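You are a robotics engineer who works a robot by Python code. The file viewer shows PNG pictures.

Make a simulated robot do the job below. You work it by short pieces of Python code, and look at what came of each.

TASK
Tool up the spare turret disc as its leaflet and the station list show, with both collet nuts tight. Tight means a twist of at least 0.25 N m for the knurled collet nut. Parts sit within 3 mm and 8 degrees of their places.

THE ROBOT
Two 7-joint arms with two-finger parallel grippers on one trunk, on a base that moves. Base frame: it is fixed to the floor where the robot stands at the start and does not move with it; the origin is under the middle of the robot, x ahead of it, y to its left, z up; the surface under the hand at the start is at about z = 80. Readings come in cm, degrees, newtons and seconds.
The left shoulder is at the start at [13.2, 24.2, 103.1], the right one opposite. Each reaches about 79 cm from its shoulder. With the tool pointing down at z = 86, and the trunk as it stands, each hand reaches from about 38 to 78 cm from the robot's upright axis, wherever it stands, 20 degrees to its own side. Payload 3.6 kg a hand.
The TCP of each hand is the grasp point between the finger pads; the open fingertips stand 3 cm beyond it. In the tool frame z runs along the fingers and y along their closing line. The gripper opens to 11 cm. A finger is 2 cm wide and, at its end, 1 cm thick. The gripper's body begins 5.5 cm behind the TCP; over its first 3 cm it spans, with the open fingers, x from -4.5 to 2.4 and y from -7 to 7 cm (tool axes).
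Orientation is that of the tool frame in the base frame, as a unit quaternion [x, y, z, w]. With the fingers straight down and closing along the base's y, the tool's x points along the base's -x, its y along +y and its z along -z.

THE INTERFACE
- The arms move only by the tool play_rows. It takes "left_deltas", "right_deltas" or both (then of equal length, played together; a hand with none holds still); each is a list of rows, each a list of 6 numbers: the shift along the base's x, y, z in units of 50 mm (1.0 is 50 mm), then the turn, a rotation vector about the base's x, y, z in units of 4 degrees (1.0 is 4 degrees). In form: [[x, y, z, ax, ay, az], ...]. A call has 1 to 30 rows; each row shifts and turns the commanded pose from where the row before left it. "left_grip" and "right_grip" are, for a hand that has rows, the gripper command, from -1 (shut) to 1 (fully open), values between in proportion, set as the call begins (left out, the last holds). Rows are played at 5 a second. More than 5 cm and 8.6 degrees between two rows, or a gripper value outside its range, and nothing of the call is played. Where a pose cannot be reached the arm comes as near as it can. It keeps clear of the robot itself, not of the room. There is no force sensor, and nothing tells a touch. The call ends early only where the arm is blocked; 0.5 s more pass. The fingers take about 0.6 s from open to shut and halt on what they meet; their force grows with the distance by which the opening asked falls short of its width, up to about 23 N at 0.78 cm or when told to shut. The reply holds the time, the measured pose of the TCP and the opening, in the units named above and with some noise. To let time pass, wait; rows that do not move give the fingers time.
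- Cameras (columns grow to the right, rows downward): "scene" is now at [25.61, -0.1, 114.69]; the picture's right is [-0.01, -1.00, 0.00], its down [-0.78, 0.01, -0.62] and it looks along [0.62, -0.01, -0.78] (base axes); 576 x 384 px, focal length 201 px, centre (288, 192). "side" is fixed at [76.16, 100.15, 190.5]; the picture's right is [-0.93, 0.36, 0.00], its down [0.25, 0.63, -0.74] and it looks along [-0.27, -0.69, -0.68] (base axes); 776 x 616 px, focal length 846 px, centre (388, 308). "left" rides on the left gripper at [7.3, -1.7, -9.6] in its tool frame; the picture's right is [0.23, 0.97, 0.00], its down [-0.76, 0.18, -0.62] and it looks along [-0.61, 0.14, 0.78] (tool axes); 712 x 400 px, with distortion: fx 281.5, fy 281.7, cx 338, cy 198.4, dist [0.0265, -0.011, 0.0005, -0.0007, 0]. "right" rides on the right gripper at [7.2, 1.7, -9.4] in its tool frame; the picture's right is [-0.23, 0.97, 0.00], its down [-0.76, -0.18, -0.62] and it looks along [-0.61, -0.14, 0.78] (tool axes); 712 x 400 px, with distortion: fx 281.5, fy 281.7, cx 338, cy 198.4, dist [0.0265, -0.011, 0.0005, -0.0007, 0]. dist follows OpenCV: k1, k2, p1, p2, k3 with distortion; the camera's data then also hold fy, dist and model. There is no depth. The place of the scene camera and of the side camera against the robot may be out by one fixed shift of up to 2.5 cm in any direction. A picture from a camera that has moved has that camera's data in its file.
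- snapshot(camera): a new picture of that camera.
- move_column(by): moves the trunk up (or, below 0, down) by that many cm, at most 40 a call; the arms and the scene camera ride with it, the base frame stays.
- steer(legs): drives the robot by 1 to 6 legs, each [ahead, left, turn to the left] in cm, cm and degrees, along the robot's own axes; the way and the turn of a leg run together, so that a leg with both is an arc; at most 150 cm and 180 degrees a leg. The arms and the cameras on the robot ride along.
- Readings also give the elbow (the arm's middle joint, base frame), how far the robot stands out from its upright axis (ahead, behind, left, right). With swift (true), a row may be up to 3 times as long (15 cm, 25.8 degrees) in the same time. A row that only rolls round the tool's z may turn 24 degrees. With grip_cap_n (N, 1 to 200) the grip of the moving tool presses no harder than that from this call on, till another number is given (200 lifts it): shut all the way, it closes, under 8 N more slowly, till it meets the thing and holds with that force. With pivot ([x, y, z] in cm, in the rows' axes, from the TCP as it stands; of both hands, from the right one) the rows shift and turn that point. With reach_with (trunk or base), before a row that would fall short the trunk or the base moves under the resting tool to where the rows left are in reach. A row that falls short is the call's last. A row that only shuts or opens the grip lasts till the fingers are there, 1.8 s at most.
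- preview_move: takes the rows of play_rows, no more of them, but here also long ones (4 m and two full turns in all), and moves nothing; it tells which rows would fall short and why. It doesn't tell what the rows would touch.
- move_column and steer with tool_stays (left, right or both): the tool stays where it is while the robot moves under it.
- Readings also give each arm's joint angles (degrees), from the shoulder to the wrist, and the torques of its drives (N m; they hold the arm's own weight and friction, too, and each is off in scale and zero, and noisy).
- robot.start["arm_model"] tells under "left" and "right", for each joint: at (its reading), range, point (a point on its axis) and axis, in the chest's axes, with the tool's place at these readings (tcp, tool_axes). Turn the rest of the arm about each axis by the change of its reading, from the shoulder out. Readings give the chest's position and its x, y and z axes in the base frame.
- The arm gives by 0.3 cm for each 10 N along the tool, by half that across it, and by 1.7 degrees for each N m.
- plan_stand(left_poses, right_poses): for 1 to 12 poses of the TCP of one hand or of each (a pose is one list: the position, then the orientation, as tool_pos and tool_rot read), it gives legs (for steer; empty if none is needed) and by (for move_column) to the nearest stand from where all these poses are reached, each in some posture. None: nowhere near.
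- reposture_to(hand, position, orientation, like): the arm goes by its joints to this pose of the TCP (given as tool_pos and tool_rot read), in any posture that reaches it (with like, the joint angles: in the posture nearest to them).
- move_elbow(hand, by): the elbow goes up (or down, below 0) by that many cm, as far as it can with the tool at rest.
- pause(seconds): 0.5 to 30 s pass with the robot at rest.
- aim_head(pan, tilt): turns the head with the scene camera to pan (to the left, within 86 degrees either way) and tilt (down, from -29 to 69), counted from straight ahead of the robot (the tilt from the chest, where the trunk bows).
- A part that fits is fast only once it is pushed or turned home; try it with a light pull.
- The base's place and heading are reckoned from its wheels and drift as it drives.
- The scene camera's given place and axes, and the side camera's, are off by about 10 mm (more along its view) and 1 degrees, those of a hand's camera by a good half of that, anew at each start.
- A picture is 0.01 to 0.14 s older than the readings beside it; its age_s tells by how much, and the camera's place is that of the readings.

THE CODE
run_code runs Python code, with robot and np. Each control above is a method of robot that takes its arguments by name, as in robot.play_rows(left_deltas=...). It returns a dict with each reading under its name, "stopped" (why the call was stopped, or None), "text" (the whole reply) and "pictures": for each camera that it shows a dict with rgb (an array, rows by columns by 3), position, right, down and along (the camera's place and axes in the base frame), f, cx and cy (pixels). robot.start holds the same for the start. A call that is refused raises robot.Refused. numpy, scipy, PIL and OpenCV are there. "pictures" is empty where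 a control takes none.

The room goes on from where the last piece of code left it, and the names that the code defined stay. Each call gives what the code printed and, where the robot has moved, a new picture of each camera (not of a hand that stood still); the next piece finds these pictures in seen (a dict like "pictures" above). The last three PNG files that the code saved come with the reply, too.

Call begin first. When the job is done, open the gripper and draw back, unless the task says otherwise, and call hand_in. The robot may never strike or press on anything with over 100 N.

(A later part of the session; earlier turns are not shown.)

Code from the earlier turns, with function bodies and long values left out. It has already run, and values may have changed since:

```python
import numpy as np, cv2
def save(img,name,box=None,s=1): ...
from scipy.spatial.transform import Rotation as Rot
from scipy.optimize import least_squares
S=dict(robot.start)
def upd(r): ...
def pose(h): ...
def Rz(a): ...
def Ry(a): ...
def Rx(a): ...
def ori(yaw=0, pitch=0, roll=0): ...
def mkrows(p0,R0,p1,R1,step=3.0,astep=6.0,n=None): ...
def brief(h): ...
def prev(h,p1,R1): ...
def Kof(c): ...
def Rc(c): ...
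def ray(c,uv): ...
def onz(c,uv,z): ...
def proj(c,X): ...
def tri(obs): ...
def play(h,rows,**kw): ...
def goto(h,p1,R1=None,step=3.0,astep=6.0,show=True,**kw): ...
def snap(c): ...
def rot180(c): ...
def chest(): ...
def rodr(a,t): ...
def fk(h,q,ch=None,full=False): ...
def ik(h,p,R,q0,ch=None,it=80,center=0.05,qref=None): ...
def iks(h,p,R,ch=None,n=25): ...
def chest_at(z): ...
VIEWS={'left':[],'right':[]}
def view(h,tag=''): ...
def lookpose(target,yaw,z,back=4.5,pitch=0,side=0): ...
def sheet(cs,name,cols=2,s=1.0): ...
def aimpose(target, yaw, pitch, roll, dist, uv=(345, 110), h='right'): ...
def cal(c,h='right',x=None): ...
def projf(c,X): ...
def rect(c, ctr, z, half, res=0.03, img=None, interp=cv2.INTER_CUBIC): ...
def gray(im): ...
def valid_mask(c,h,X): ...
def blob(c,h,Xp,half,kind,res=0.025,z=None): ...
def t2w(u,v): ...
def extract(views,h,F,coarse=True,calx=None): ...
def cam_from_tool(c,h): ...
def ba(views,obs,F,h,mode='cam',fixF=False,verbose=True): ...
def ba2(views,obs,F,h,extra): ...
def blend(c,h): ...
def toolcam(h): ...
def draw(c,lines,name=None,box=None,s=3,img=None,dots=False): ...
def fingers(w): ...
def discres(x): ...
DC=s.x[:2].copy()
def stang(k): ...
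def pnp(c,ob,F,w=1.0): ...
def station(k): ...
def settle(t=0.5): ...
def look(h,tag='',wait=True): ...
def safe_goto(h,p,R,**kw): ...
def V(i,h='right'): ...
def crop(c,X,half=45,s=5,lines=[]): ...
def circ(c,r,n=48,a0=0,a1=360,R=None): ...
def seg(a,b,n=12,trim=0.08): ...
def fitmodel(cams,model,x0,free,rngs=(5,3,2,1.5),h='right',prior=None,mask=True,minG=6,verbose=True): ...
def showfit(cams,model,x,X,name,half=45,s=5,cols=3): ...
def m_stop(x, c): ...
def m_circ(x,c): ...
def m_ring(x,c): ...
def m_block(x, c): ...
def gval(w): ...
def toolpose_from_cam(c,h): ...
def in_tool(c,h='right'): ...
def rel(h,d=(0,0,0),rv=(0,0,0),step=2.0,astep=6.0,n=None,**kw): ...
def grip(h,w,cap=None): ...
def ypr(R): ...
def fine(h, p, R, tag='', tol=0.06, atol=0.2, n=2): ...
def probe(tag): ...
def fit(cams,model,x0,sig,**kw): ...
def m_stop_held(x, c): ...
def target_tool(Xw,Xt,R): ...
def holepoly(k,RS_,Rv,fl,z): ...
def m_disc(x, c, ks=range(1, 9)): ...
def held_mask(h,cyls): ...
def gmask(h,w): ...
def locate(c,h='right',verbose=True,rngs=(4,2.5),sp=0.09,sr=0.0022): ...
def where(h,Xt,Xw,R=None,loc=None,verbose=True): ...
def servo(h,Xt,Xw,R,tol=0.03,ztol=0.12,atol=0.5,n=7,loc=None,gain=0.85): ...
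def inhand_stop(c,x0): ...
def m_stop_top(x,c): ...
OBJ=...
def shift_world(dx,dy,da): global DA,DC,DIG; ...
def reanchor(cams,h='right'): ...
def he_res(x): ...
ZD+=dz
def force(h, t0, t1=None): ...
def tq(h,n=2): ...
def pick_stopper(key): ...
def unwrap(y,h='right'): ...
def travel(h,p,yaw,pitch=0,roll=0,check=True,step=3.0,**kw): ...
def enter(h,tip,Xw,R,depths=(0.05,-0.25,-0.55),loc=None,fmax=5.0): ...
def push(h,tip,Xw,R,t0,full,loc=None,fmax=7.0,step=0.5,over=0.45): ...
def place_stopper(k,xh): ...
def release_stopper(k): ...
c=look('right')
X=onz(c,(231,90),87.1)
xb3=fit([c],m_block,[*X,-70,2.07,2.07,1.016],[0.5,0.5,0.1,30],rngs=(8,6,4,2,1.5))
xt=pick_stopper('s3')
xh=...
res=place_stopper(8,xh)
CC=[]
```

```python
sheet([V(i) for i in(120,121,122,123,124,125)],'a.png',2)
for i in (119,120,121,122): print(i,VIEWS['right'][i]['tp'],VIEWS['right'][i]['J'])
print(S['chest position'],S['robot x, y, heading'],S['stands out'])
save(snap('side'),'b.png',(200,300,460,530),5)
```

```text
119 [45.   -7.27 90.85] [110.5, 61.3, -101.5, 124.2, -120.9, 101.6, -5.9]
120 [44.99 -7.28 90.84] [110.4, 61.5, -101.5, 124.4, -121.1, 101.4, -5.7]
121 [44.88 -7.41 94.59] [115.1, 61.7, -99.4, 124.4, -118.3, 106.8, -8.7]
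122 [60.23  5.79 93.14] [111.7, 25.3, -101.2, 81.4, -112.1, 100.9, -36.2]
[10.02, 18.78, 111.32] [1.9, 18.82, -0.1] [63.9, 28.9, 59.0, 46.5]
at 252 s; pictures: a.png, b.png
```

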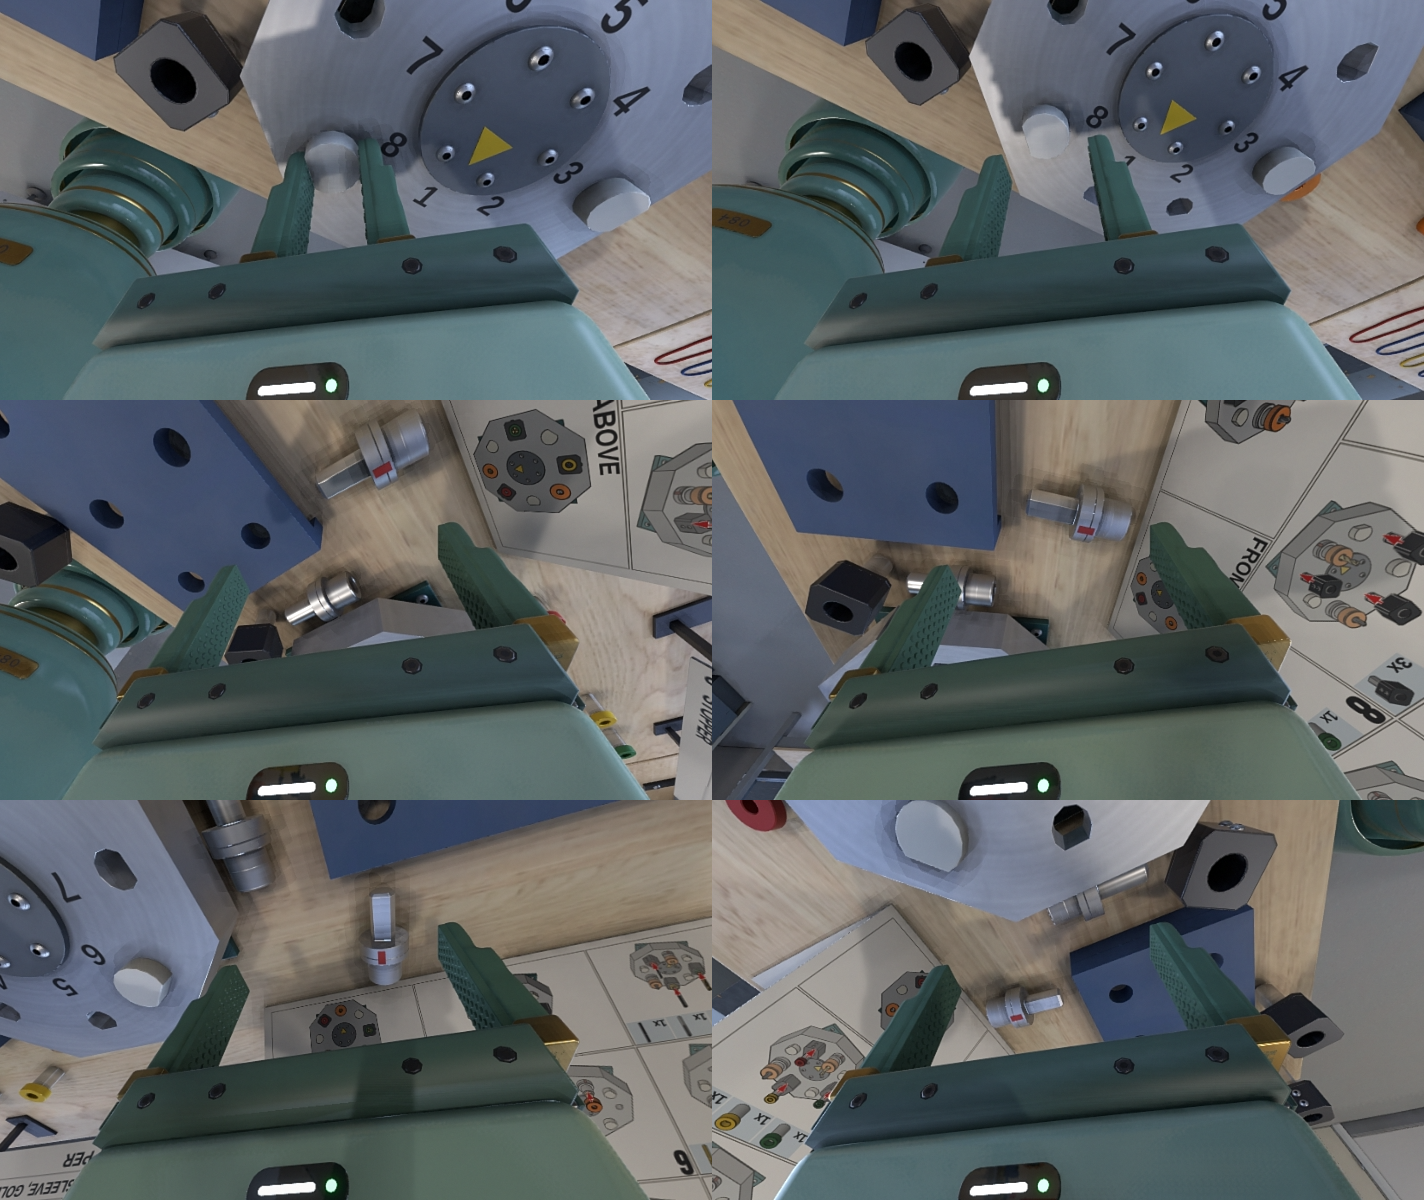

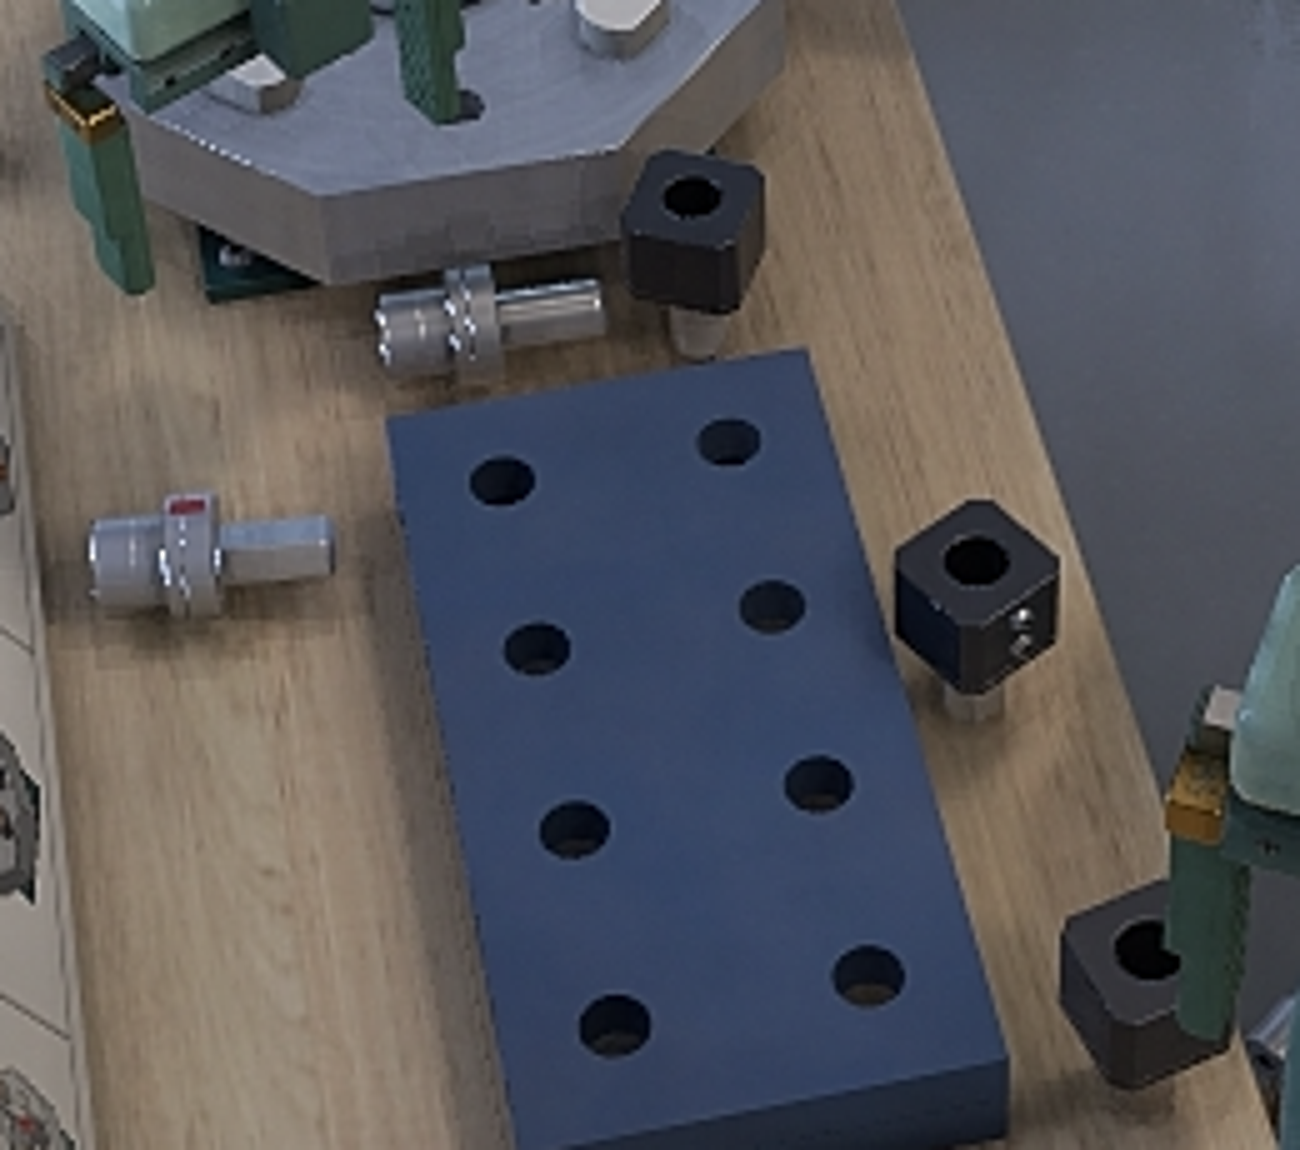

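```python
def fitv(cams,model,x0,sig,vis=None,rngs=(5,3,2,1.5),h='right',minG=6,verbose=True,mask=True):
    x0=np.array(x0,float); sig=np.array(list(sig)+[0]*(len(x0)-len(sig)),float); free=np.where(sig>0)[0]; x=x0.copy()
    imgs=[cv2.GaussianBlur(c['rgb'].astype(np.float32),(0,0),0.6) for c in cams]
    masks=[(gmask(c.get('hand',h),c['w']) if (mask and 'w' in c) else np.zeros(c['rgb'].shape[:2],np.uint8)) for c in cams]
    for rng in rngs:
        data=[]
        for c,im,mk in zip(cams,imgs,masks):
            Ls=model(x,c); U=[];N=[]
            for L in Ls:
                u=projf(c,L); t=np.gradient(u,axis=0); t/=np.linalg.norm(t,axis=1)[:,None]+1e-9
                U.append(u);N.append(np.c_[-t[:,1],t[:,0]])
            U=np.vstack(U);N=np.vstack(N)
            ts=np.arange(-rng-0.5,rng+0.51,0.125)
            Q=(U[:,None,:]+ts[None,:,None]*N[:,None,:]).astype(np.float32)
            pr=cv2.remap(im,Q[...,0],Q[...,1],cv2.INTER_CUBIC)
            G=np.linalg.norm(pr[:,8:]-pr[:,:-8],axis=2); tt=ts[4:-4]
            j=np.argmax(G*np.exp(-0.5*(tt/(rng*1.1))**2),1); i_=np.arange(len(j))
            for _ in range(6):
                up=G[i_,np.minimum(j+1,len(tt)-1)]>G[i_,j]; dn=G[i_,np.maximum(j-1,0)]>G[i_,j]; j=j+up*1-(dn&~up)*1
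            g=G[i_,j]; T_=U+tt[j][:,None]*N; Hh,Ww=mk.shape
            ok=(g>minG)&(j>0)&(j<len(tt)-1)&(T_[:,0]>2)&(T_[:,0]<Ww-3)&(T_[:,1]>2)&(T_[:,1]<Hh-3)
            ok&=mk[np.clip(T_[:,1].round().astype(int),0,Hh-1),np.clip(T_[:,0].round().astype(int),0,Ww-1)]==0
            if vis is not None: ok&=vis(x,c,np.vstack(Ls))
            data.append((T_,N,ok,np.clip(g/30,0.3,1)))
        def res(y):
            xx=x.copy();xx[free]=y;r=[]
            for c,(T_,N,ok,w) in zip(cams,data):
                u=projf(c,np.vstack(model(xx,c))); r.append((((u-T_)*N).sum(1)*w)[ok])
            r.append(np.repeat((y-x0[free])/sig[free]*0.12,3))
            return np.concatenate(r)
        s=least_squares(res,x[free],loss='cauchy',f_scale=0.15*rng+0.1,x_scale='jac'); x[free]=s.x
    if verbose: print('fit',np.round(x,3).tolist(),'n',[int(d[2].sum()) for d in data],'mad',round(float(np.median(np.abs(s.fun))),3))
    return x
class Rev:
    # body of revolution: frame(x)->(origin,R matrix); cyls(x)->[(z0,z1,r)]; extra(x)->local polylines
    def __init__(s,frame,cyls,extra=None,occl=None,n=36): s.frame,s.cyls,s.extra,s.occl,s.n=frame,cyls,extra,occl,n
    def __call__(s,x,c):
        o,R=s.frame(x); e=(np.array(c['position'])-o)@R; L=[]
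        for z0,z1,r in s.cyls(x):
            L+= [circ([0,0,z0],r,s.n),circ([0,0,z1],r,s.n)]
            d=np.hypot(e[0],e[1]); a=np.arctan2(e[1],e[0]); b=np.arccos(min(r/max(d,1e-6),0.999))
            for sg in(1,-1):
                q=r*np.array([np.cos(a+sg*b),np.sin(a+sg*b)]); L.append(seg([*q,z0],[*q,z1],10))
        if s.extra: L+=s.extra(x)
        return [l@R.T+o for l in L]
    def vis(s,x,c,Pw):
        o,R=s.frame(x); e=(np.array(c['position'])-o)@R; Pl=(Pw-o)@R
        d=e-Pl; d/=np.linalg.norm(d,axis=1)[:,None]; Q=Pl[:,None]+d[:,None]*np.arange(0.06,9,0.06)[None,:,None]
        rr=np.hypot(Q[...,0],Q[...,1]); ok=np.ones(len(Pl),bool)
        for z0,z1,r in s.cyls(x): ok&=~((Q[...,2]>z0+0.005)&(Q[...,2]<z1-0.005)&(rr<r-0.02)).any(1)
        if s.occl: ok&=s.occl(c,Pw)
        return ok
    def show(s,x,c,X=None,half=60,sc=4):
        Pw=np.vstack(s(x,c)); Pw=Pw[s.vis(x,c,Pw)]; X=Pw.mean(0) if X is None else X
        u=projf(c,np.array(X,float)); return draw(c,[(Pw,(255,0,0))],None,(u[0]-half,u[1]-half,u[0]+half,u[1]+half),sc,dots=True)[:2*half*sc,:2*half*sc]
def disc_clear(c,Pw):
    d=np.array(c['position'])-Pw; Q=Pw[:,None]+d[:,None]*np.linspace(0.01,0.7,80)[None,:,None]
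    a=np.radians([stang(k) for k in range(1,9)]); m=((Q[...,:2]-DC)@np.array([np.cos(a),np.sin(a)])).max(-1)
    return ~((m<12.5)&(Q[...,2]<ZD)&(Q[...,2]>83.2)).any(1)
# chuck: origin at the flange's underside, z toward the nose, x toward the mark
def lie_frame(x): return np.array(x[:3]),(Rz(x[3])*Ry(90-x[4])*Rz(180+x[5])).as_matrix()   # yaw, pitch up, roll (0: mark up)
def ch_cyls(x): return [(-x[6],0,x[7]),(0,x[8],x[9]),(x[8],x[10],x[11])]
def ch_mark(x):
    r=x[9]+0.02;w,a,b=x[12:15]
    return [seg([r,w,a],[r,w,b],8,.15),seg([r,-w,a],[r,-w,b],8,.15),seg([r,-w,a],[r,w,a],4,.25),seg([r,-w,b],[r,w,b],4,.25)]
MLA=Rev(lie_frame,ch_cyls,ch_mark)
Xr,_=tri([(CC[0],(381,69)),(CC[1],(1087-712,531-400)),(CC[2],(382,158)),(CC[4],(263,172))]); print(Xr,_)
x0=[Xr[0]-0.75,Xr[1],81.95,8,0,0,3.3,0.98,1.6,2.0,4.2,1.48,0.28,0.2,1.4]
xA=fitv(CC,MLA,x0,[0.5,0.5,0.5,10,5,10,0.5,0.1,0.3,0.2,0.4,0.05,0.1,0.2,0.2],MLA.vis,rngs=(8,6,4,3,2,1.5))
sheet([MLA.show(xA,c,xA[:3],65,4) for c in CC],'a.png',3)
```

```text
[64.49  6.22 84.09] [0.10410662459511806, 0.03705799469879249, 0.0654700729752051, 0.06483140926710684]
fit [63.914, 6.036, 82.024, -1.692, 2.145, -4.295, 3.823, 1.04, 1.113, 1.581, 3.665, 1.388, 0.178, -0.021, 1.371] n [103, 114, 119, 131, 88] mad 0.281
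at 252 s; pictures: a.png
```

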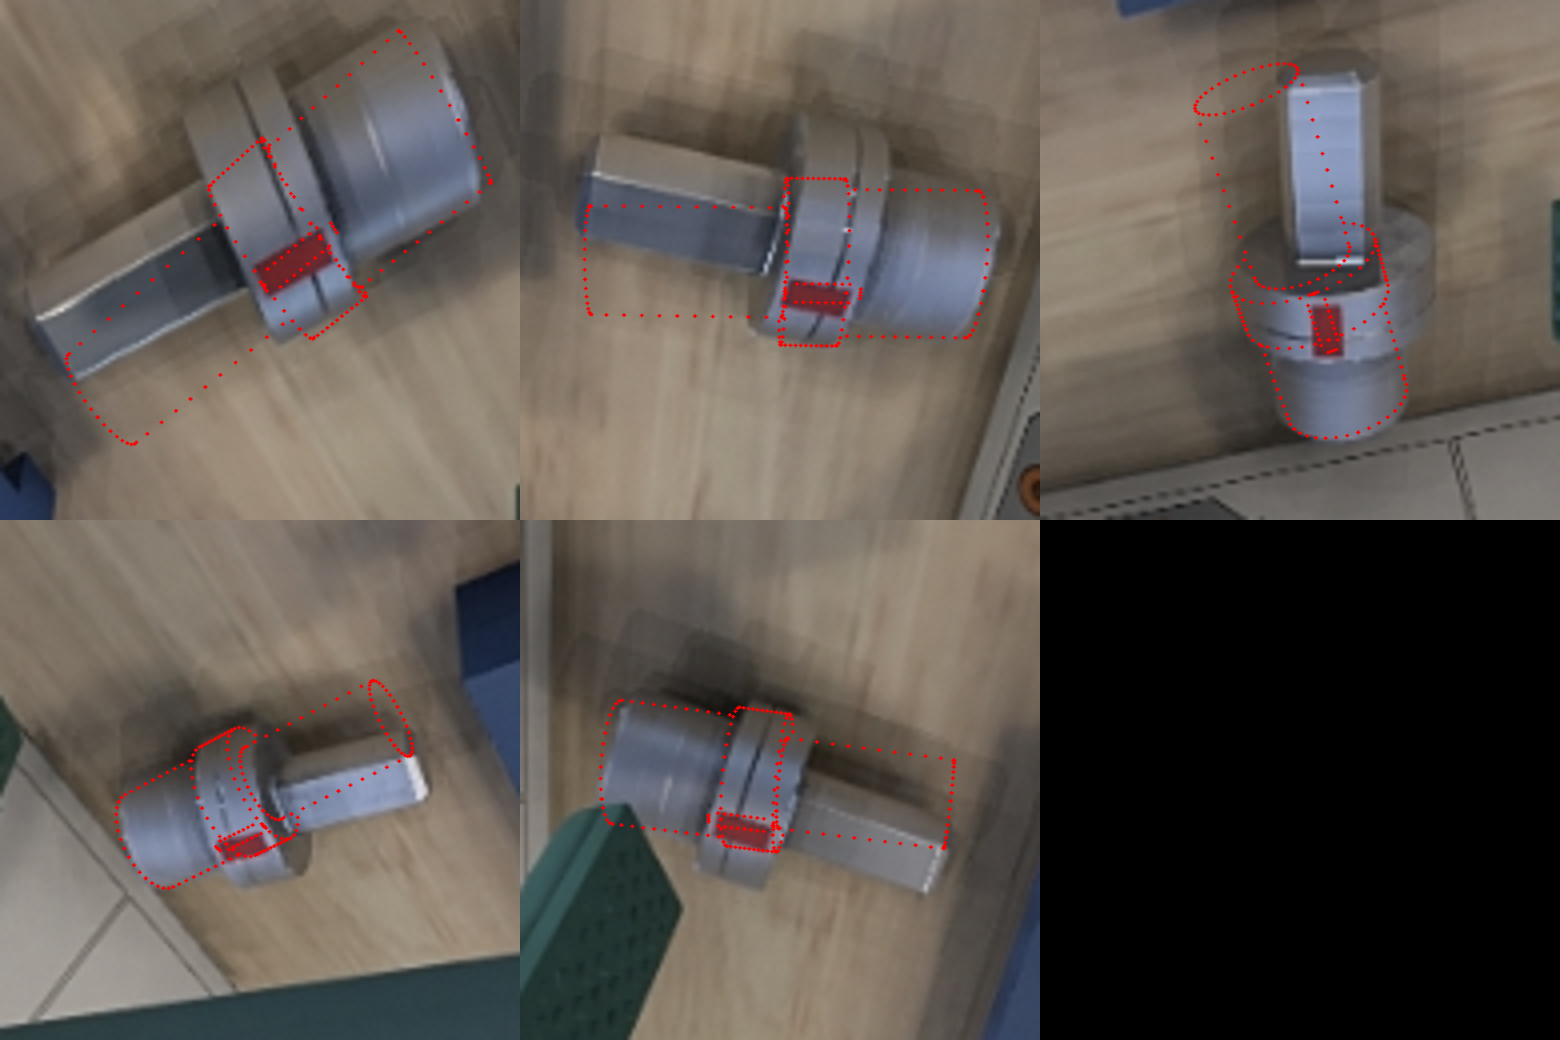

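```python
x0=[63.75,6.4,82.1,-17,-3,0,3.3,0.98,1.6,2.0,4.2,1.48,0.28,0.2,1.4]
xA=fitv(CC,MLA,x0,[0.5,0.5,0.5,10,5,10],MLA.vis,rngs=(8,6,4,3))
xA=fitv(CC,MLA,xA,[0.5,0.5,0.5,10,5,10,0.5,0.05,0.3,0.1,0.4,0.05,0.1,0.2,0.2],MLA.vis,rngs=(5,4,3,2,1.5))
sheet([MLA.show(xA,c,xA[:3],65,4) for c in CC],'a.png',3)
print(tri([(CC[0],(355,591-400)),(CC[1],(995-712,590-400))]),tri([(CC[0],(287,618-400)),(CC[1],(908-712,580-400))]))
```

```text
fit [63.746, 6.791, 81.957, -14.746, -0.287, 11.367, 3.3, 0.98, 1.6, 2.0, 4.2, 1.48, 0.28, 0.2, 1.4] n [139, 150, 178, 204, 172] mad 0.461
fit [63.793, 6.788, 81.924, -14.589, 0.215, 11.18, 3.612, 0.971, 1.545, 2.08, 3.915, 1.505, 0.307, 0.193, 1.375] n [153, 181, 182, 182, 178] mad 0.224
(array([55.92, -1.27, 81.6 ]), [0.36842317591508084, 0.36842317591506174]) (array([48.45,  0.79, 82.09]), [0.08544704943916823, 0.08544704943916592])
at 252 s; pictures: a.png
```

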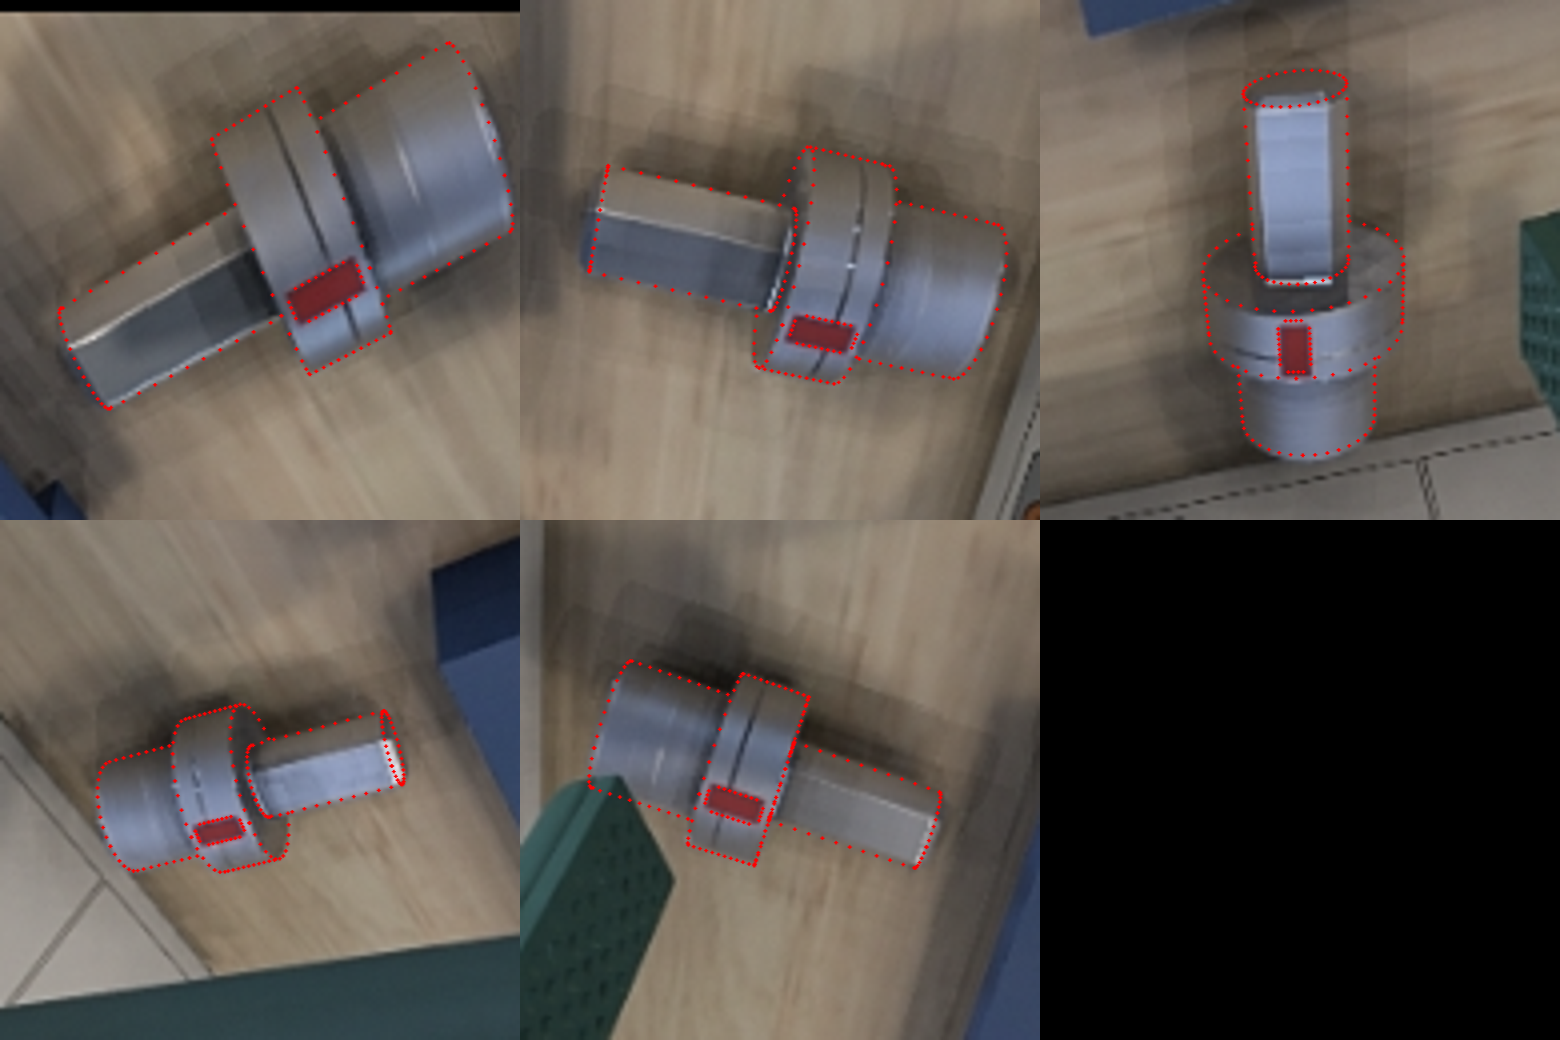

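```python
CH=xA[6:].copy()
CB=[]
rel('right',[0,0,3])
for pp,yaw in (([53,3,96],-190),([52,0,96],-100),([53,0,96],-15)):
    if travel('right',pp,yaw): CB.append(locate(look('right','chB')))
MLB=Rev(lie_frame,ch_cyls,None,disc_clear)
x0=np.r_[52,-0.1,81.92,-13,0,90,CH]
xB=fitv(CB+CC[:3],MLB,x0,[0.5,0.5,0.1,10,1],MLB.vis,rngs=(8,6,4,3,2,1.5))
sheet([MLB.show(xB,c,xB[:3],85,3) for c in CB+CC[:3]],'a.png',3)
o_,R_=lie_frame(xB); er=Rz(stang(7)).apply([1,0,0])
for s_ in(-3.6,0,1.5,3.9): print(s_,o_+R_[:,2]*s_,'axis to disc face',((o_+R_[:,2]*s_)[:2]-DC)@er[:2]-12.39)
```

```text
right t 254.9 pos [53.3   2.97 95.82] ypr [170.2   0.1   0. ] w 11.0 J [110.7, 37.2, -93.0, 102.0, -119.0, 110.1, 38.9] stop None
fit [0.003, 0.179, -0.057, -0.002, -0.002, 0.001] n [264] mad 0.083
right t 258.4 pos [51.84 -0.08 96.14] ypr [-100.1   -0.1   -0.2] w 11.0 J [118.4, 42.5, -102.3, 106.9, -111.4, 102.7, -49.1] stop None
fit [-0.025, 0.054, -0.015, -0.0, 0.0, 0.0] n [164] mad 0.071
right t 261.9 pos [53.15  0.03 95.84] ypr [-14.6   0.1   0.5] w 11.0 J [122.6, 40.2, -108.7, 103.9, -106.0, 96.8, -134.5] stop None
fit [0.076, -0.006, -0.03, 0.0, -0.002, 0.0] n [362] mad 0.082
fit [52.217, -0.115, 81.89, -10.083, -0.012, 90.0, 3.612, 0.971, 1.545, 2.08, 3.915, 1.505, 0.307, 0.193, 1.375] n [140, 147, 147, 141, 91, 77] mad 0.268
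-3.6 [48.67  0.52 81.89] axis to disc face 2.1718001886818463
0 [52.22 -0.11 81.89] axis to disc face 2.034953199678432
1.5 [53.69 -0.38 81.89] axis to disc face 1.9779336209270078
3.9 [56.06 -0.8  81.89] axis to disc face 1.8867022949247332
at 262 s; pictures: scene, right, side, a.png
```

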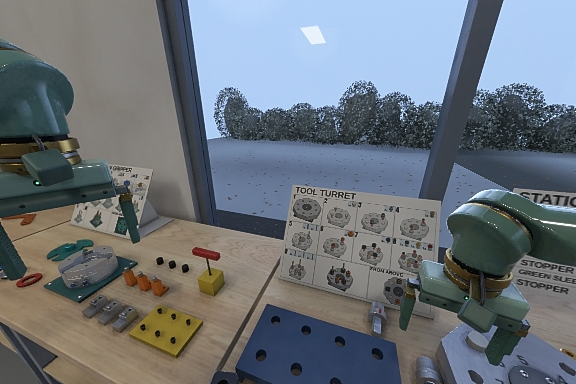

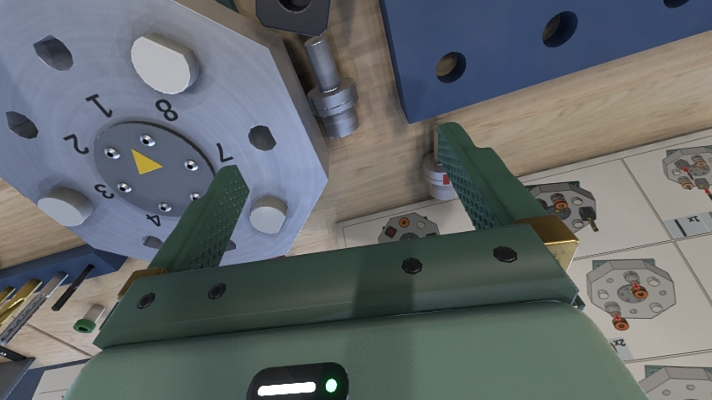

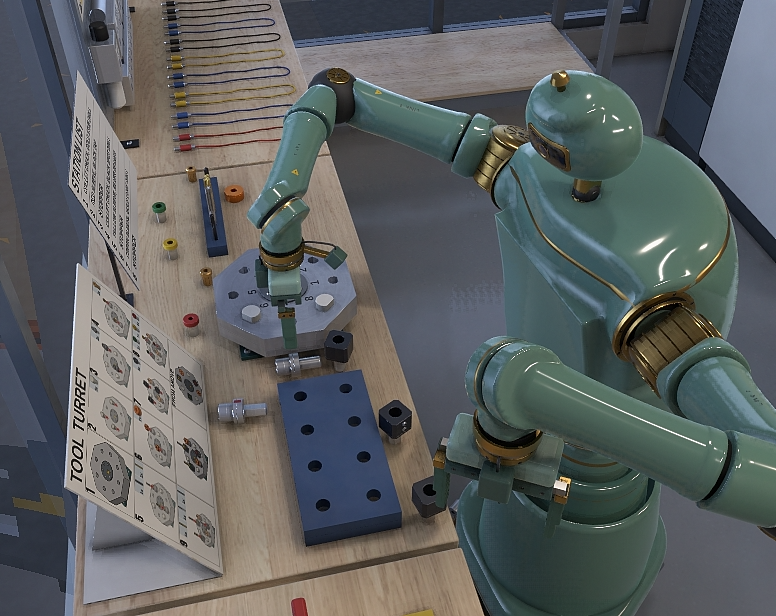

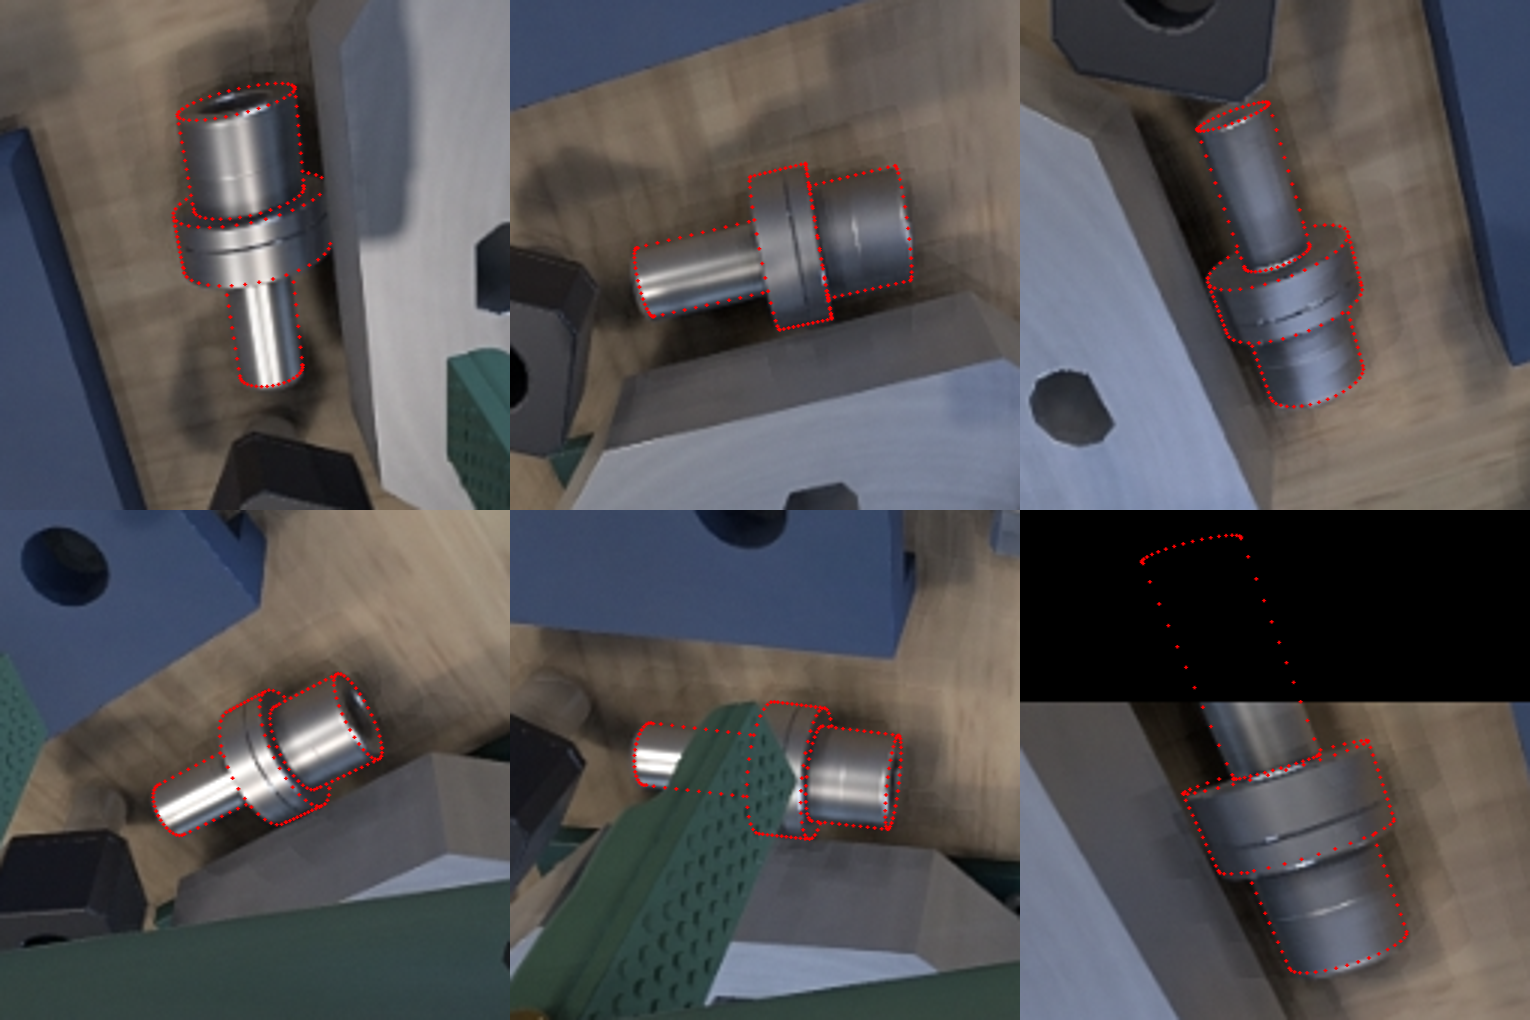

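```python
def rackholes(x): # x,y,z,ang,pitch long,pitch short,r
    R=Rz(x[3]); return [R.apply([-i*x[5],j*x[4],0])+x[:3] for i in(0,1) for j in range(4)]
def m_rack(x,c,skip=()):
    L=[circ(p_,x[6],20) for i,p_ in enumerate(rackholes(x)) if i not in skip]; R=Rz(x[3]); a,b=x[7],x[8]
    Cn=[R.apply(v)+x[:3] for v in([a,-b,0],[a,3*x[4]+b,0],[-x[5]-a,3*x[4]+b,0],[-x[5]-a,-b,0])]
    return L+[seg(Cn[i],Cn[(i+1)%4],16) for i in range(4)]
ids=[c['id'] for c in CC+CB]
xk=fitv([V(i) for i in ids],m_rack,[54.42,8.87,84.15,-8,7.15,7.5,1.07,3.4,3.4],[0.5,0.5,0.3,2,0.3,0.3,0.1,1,1],rngs=(7,5,3,2,1.5))
sheet([draw(V(i),[(L,(255,0,0)) for L in m_rack(xk,0)],None,None,1) for i in (ids[0],ids[1],ids[4],ids[5])],'a.png',2)
print(np.array(rackholes(xk)))
q0=np.array(S['right_joint angles'])
def ikp(tag,p,R,q=None):
    q,e,mg=ik('right',np.array(p,float),R,q0 if q is None else q,center=0.1); pts=fk('right',q,None,True)[2]
    print(tag,np.round(q),'err',round(e,2),'margin',round(mg),'elbow',pts[3],'wrist',pts[5]); return q
gp=np.array([0,0,2.1])
q=ikp('pickA',[64.55,6.6,84],ori(-14.6))
for yaw in(-98,-115,-130):
    q=ikp('down %d'%yaw,[52.2,20,88.2],ori(yaw))
    q2=ikp('  tilt',target_tool([52.2,20,86.1],gp,ori(yaw,-50)),ori(yaw,-50),q)
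for yaw in(10,0,-15,-40):
    ikp('place %d'%yaw,target_tool([54.4,8.9,85.5],gp,ori(yaw,40)),ori(yaw,40))
```

```text
fit [54.564, 8.884, 84.1, -7.802, 7.162, 7.542, 1.071, 3.382, 3.671] n [100, 64, 23, 40, 48, 185, 15, 52] mad 0.213
[[54.56  8.88 84.1 ]
 [55.54 15.98 84.1 ]
 [56.51 23.08 84.1 ]
 [57.48 30.17 84.1 ]
 [47.09  9.91 84.1 ]
 [48.06 17.   84.1 ]
 [49.04 24.1  84.1 ]
 [50.01 31.19 84.1 ]]
pickA [ 104.   15. -109.   62. -106.   88. -146.] err 0.0 margin 26 elbow [ 42.77 -10.98 110.39] wrist [ 64.55   6.6  102.99]
down -98 [ 109.    8. -105.   86. -109.   91.  -32.] err 0.0 margin 31 elbow [ 43.12  -6.72 113.68] wrist [ 52.21  19.99 107.19]
  tilt [  83.   37.  -85.  106. -103.   45.  -33.] err 0.0 margin 38 elbow [ 37.08 -21.82 101.99] wrist [49.96  3.99 99.65]
down -115 [ 109.    8. -105.   86. -109.   91.  -15.] err 0.0 margin 31 elbow [ 43.12  -6.72 113.68] wrist [ 52.21  19.99 107.19]
  tilt [  79.   38.  -84.  116. -137.   49.    6.] err 0.0 margin 27 elbow [ 36.33 -22.13 100.59] wrist [45.38  5.35 99.65]
down -130 [ 109.    8. -105.   86. -109.   91.    0.] err 0.0 margin 31 elbow [ 43.12  -6.72 113.68] wrist [ 52.2   19.99 107.19]
  tilt [  77.   35.  -85.  122. -163.   62.   29.] err 0.0 margin 1 elbow [ 36.68 -20.87  99.52] wrist [41.82  7.61 99.66]
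place 10 [ 114.   31. -122.  125. -164.   78.  -98.] err 0.0 margin 0 elbow [ 39.8  -19.14 114.95] wrist [ 41.05   6.54 101.66]
place 0 [ 120.   22. -127.  124. -160.   81.  -85.] err 0.0 margin 4 elbow [ 40.91 -15.08 117.87] wrist [ 40.85   8.9  101.66]
place -15 [ 124.   12. -130.  119. -150.   86.  -72.] err 0.0 margin 14 elbow [ 41.54  -9.88 120.14] wrist [ 41.31  12.41 101.66]
place -40 [ 123.    3. -129.  107. -136.   97.  -64.] err 0.0 margin 18 elbow [ 42.    -4.9  119.75] wrist [ 44.02  17.61 101.66]
at 262 s; pictures: a.png
```

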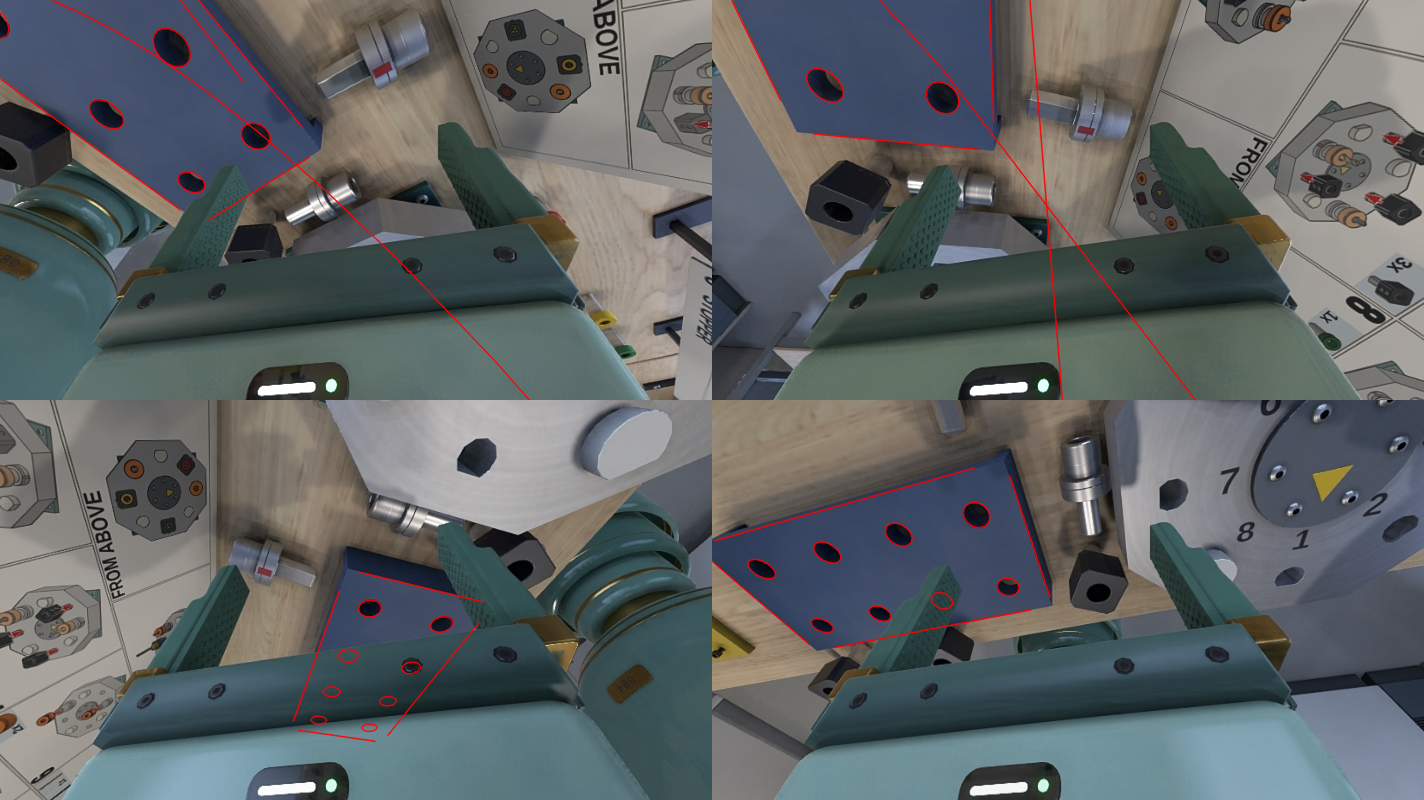

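```python
def projf(c,X):
    Y=(np.asarray(X,float)-np.array(c['position']))@Rc(c)
    z=np.maximum(Y[...,2],0.05); x=Y[...,0]/z;y=Y[...,1]/z
    k1,k2,p1,p2,k3=c.get('dist',np.zeros(5));r2=np.minimum(x*x+y*y,2.8);f=1+k1*r2+k2*r2*r2
    xc=np.clip(x,-2,2);yc=np.clip(y,-2,2)
    xd=x*f+2*p1*xc*yc+p2*(r2+2*xc*xc);yd=y*f+p1*(r2+2*yc*yc)+2*p2*xc*yc
    return np.clip(np.stack([c['f']*xd+c['cx'],c.get('fy',c['f'])*yd+c['cy']],-1),-5000,5000)
xk=fitv([V(i) for i in ids],m_rack,xk,[0.5,0.5,0.3,2,0.3,0.3,0.1,1,1],rngs=(3,2,1.5)); OBJ['rack']=xk[:4].copy(); XK=xk[4:].copy()
def lie_pick_pose(x,s=0.8):
    o_,R_=lie_frame(x); return o_+R_[:,2]*s
g=lie_pick_pose(xA)
travel('right',[g[0],g[1],95],xA[3],grip=gval(5.6))
c=fine('right',[g[0],g[1],88.5],ori(xA[3]),n=1)
x=fitv([c],MLA,xA,[0.3,0.3,0.05,3,0.5,5],MLA.vis,rngs=(4,2,1.5)); g=lie_pick_pose(x)
pe,Re=toolpose_from_cam(c,'right'); rel('right',np.r_[g[:2],86]-pe,step=1)
c=look('right'); x=fitv([c],MLA,x,[0.3,0.3,0.05,3,0.5,5],MLA.vis,rngs=(4,2,1.5)); g=lie_pick_pose(x)
pe,Re=toolpose_from_cam(c,'right'); rel('right',np.r_[g[:2],84.0]-pe,step=0.7)
c=look('right'); xA=fitv([c],MLA,x,[0.3,0.3,0.05,3,0.5,5],MLA.vis,rngs=(4,2,1.5)); pe,Re=toolpose_from_cam(c,'right'); print(Re.inv().apply(lie_pick_pose(xA)-pe),ypr(Re))
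save(MLA.show(xA,c,None,80,5),'a.png')
```

```text
fit [54.564, 8.883, 84.098, -7.804, 7.164, 7.542, 1.073, 3.384, 3.672] n [99, 64, 23, 40, 48, 185, 15, 52] mad 0.23
right t 263.9 pos [64.63  6.6  94.88] ypr [-14.9  -0.1  -0. ] w 6.77 J [115.9, 16.1, -109.1, 63.5, -102.1, 98.8, -151.1] stop None
fine [64.4   6.7  88.57] [-14.37   0.15   0.01] err [ 0.17 -0.12 -0.07] [ 0.03  0.15 -0.22]
fit [63.855, 6.875, 81.903, -14.625, 0.21, 11.229, 3.612, 0.971, 1.545, 2.08, 3.915, 1.505, 0.307, 0.193, 1.375] n [179] mad 0.13
fit [63.869, 6.849, 81.86, -14.815, 0.123, 11.177, 3.612, 0.971, 1.545, 2.08, 3.915, 1.505, 0.307, 0.193, 1.375] n [174] mad 0.153
fit [63.894, 6.874, 81.889, -14.816, 0.036, 11.101, 3.612, 0.971, 1.545, 2.08, 3.915, 1.505, 0.307, 0.193, 1.375] n [167] mad 0.168
[ 0.03 -0.01  2.05] [-14.45   0.1   -0.  ]
at 269 s; pictures: scene, right, side, a.png
```

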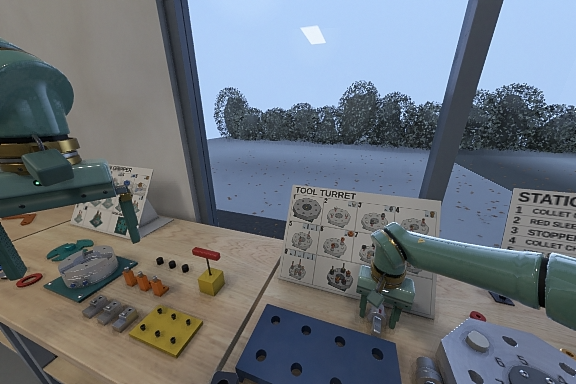

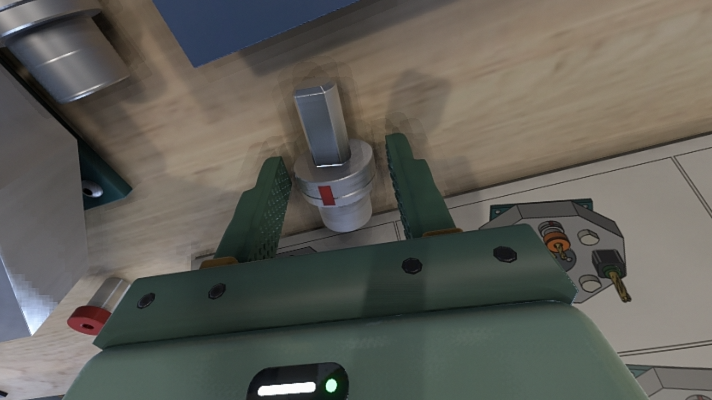

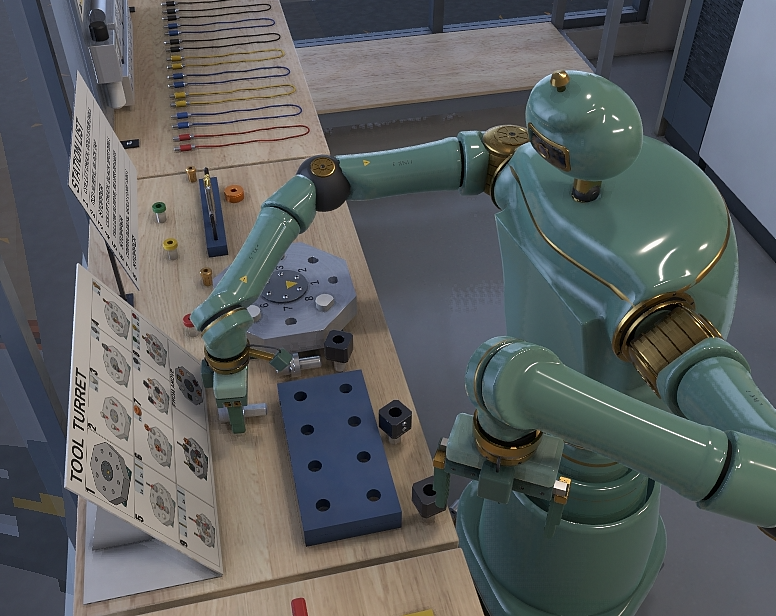

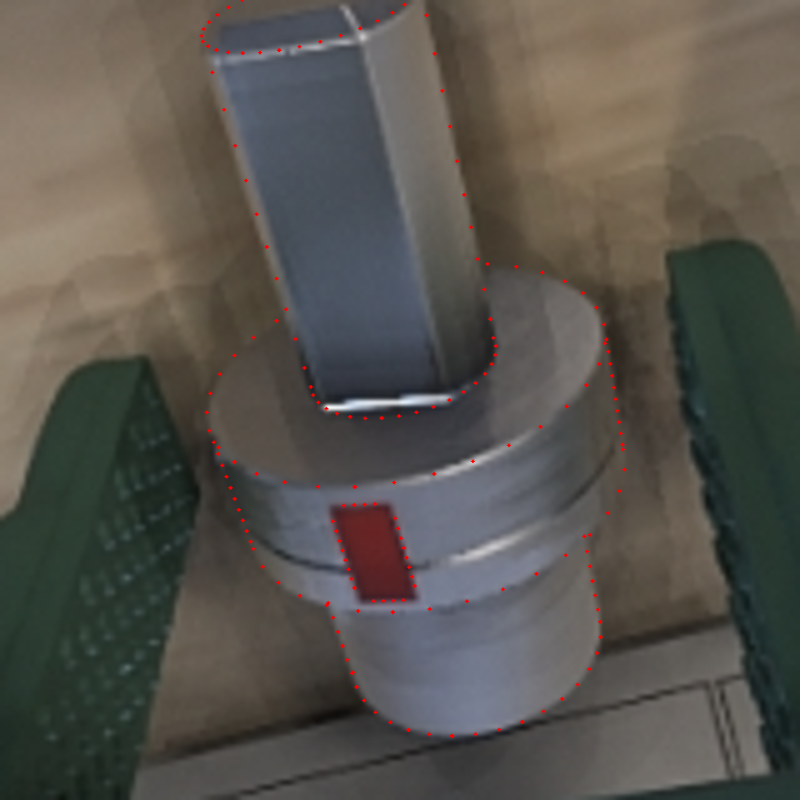

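```python
def genframe(R0):
    R0=np.array(R0); return lambda x:(np.array(x[:3]),R0@Rot.from_rotvec(np.radians(x[3:6])).as_matrix())
def to_tool(c,o,R,h='right'):
    pe,Re=toolpose_from_cam(c,h); return Re.inv().apply(o-pe),Re.inv().as_matrix()@R
def inhand_chuck(c,o,R,sig=(0.2,0.1,0.2,2,3,4),mark=True,verbose=True):
    M=Rev(genframe(R),ch_cyls,ch_mark if mark else None); ct=in_tool(c)
    x=fitv([ct],M,np.r_[o,0,0,0,CH],sig,M.vis,rngs=(4,2.5,1.5),verbose=False)
    if verbose: print('in hand',x[:3],'turned',x[3:6])
    return (*M.frame(x),M.show(x,ct,None,80,4))
oH,RH_=to_tool(c,*lie_frame(xA))
t0=tq('right',3)
print('w',grip('right',0,cap=200))
rel('right',[0,0,1.0],step=0.4); c=look('right'); print('F',force('right',t0,tq('right',3)))
oH,RH_,im1=inhand_chuck(c,oH,RH_)
rel('right',[-2,0,11],step=1.5)
travel('right',[52.3,20,96],-98,step=2)
c=look('right'); oH,RH_,im2=inhand_chuck(c,oH,RH_); sheet([im1,im2],'a.png')
```

```text
w 4.11
F [ 0.16  0.17 -4.18]
in hand [ 0.76 -0.02  2.11] turned [-0.1   0.06  0.12]
right t 279.4 pos [52.36 20.1  96.49] ypr [-97.7   0.1  -0.6] w 4.1 J [116.0, 8.3, -98.6, 85.5, -107.7, 102.2, -38.7] stop None
in hand [ 0.68 -0.03  2.17] turned [ 0.11 -0.78  0.21]
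at 280 s; pictures: scene, right, side, a.png
```

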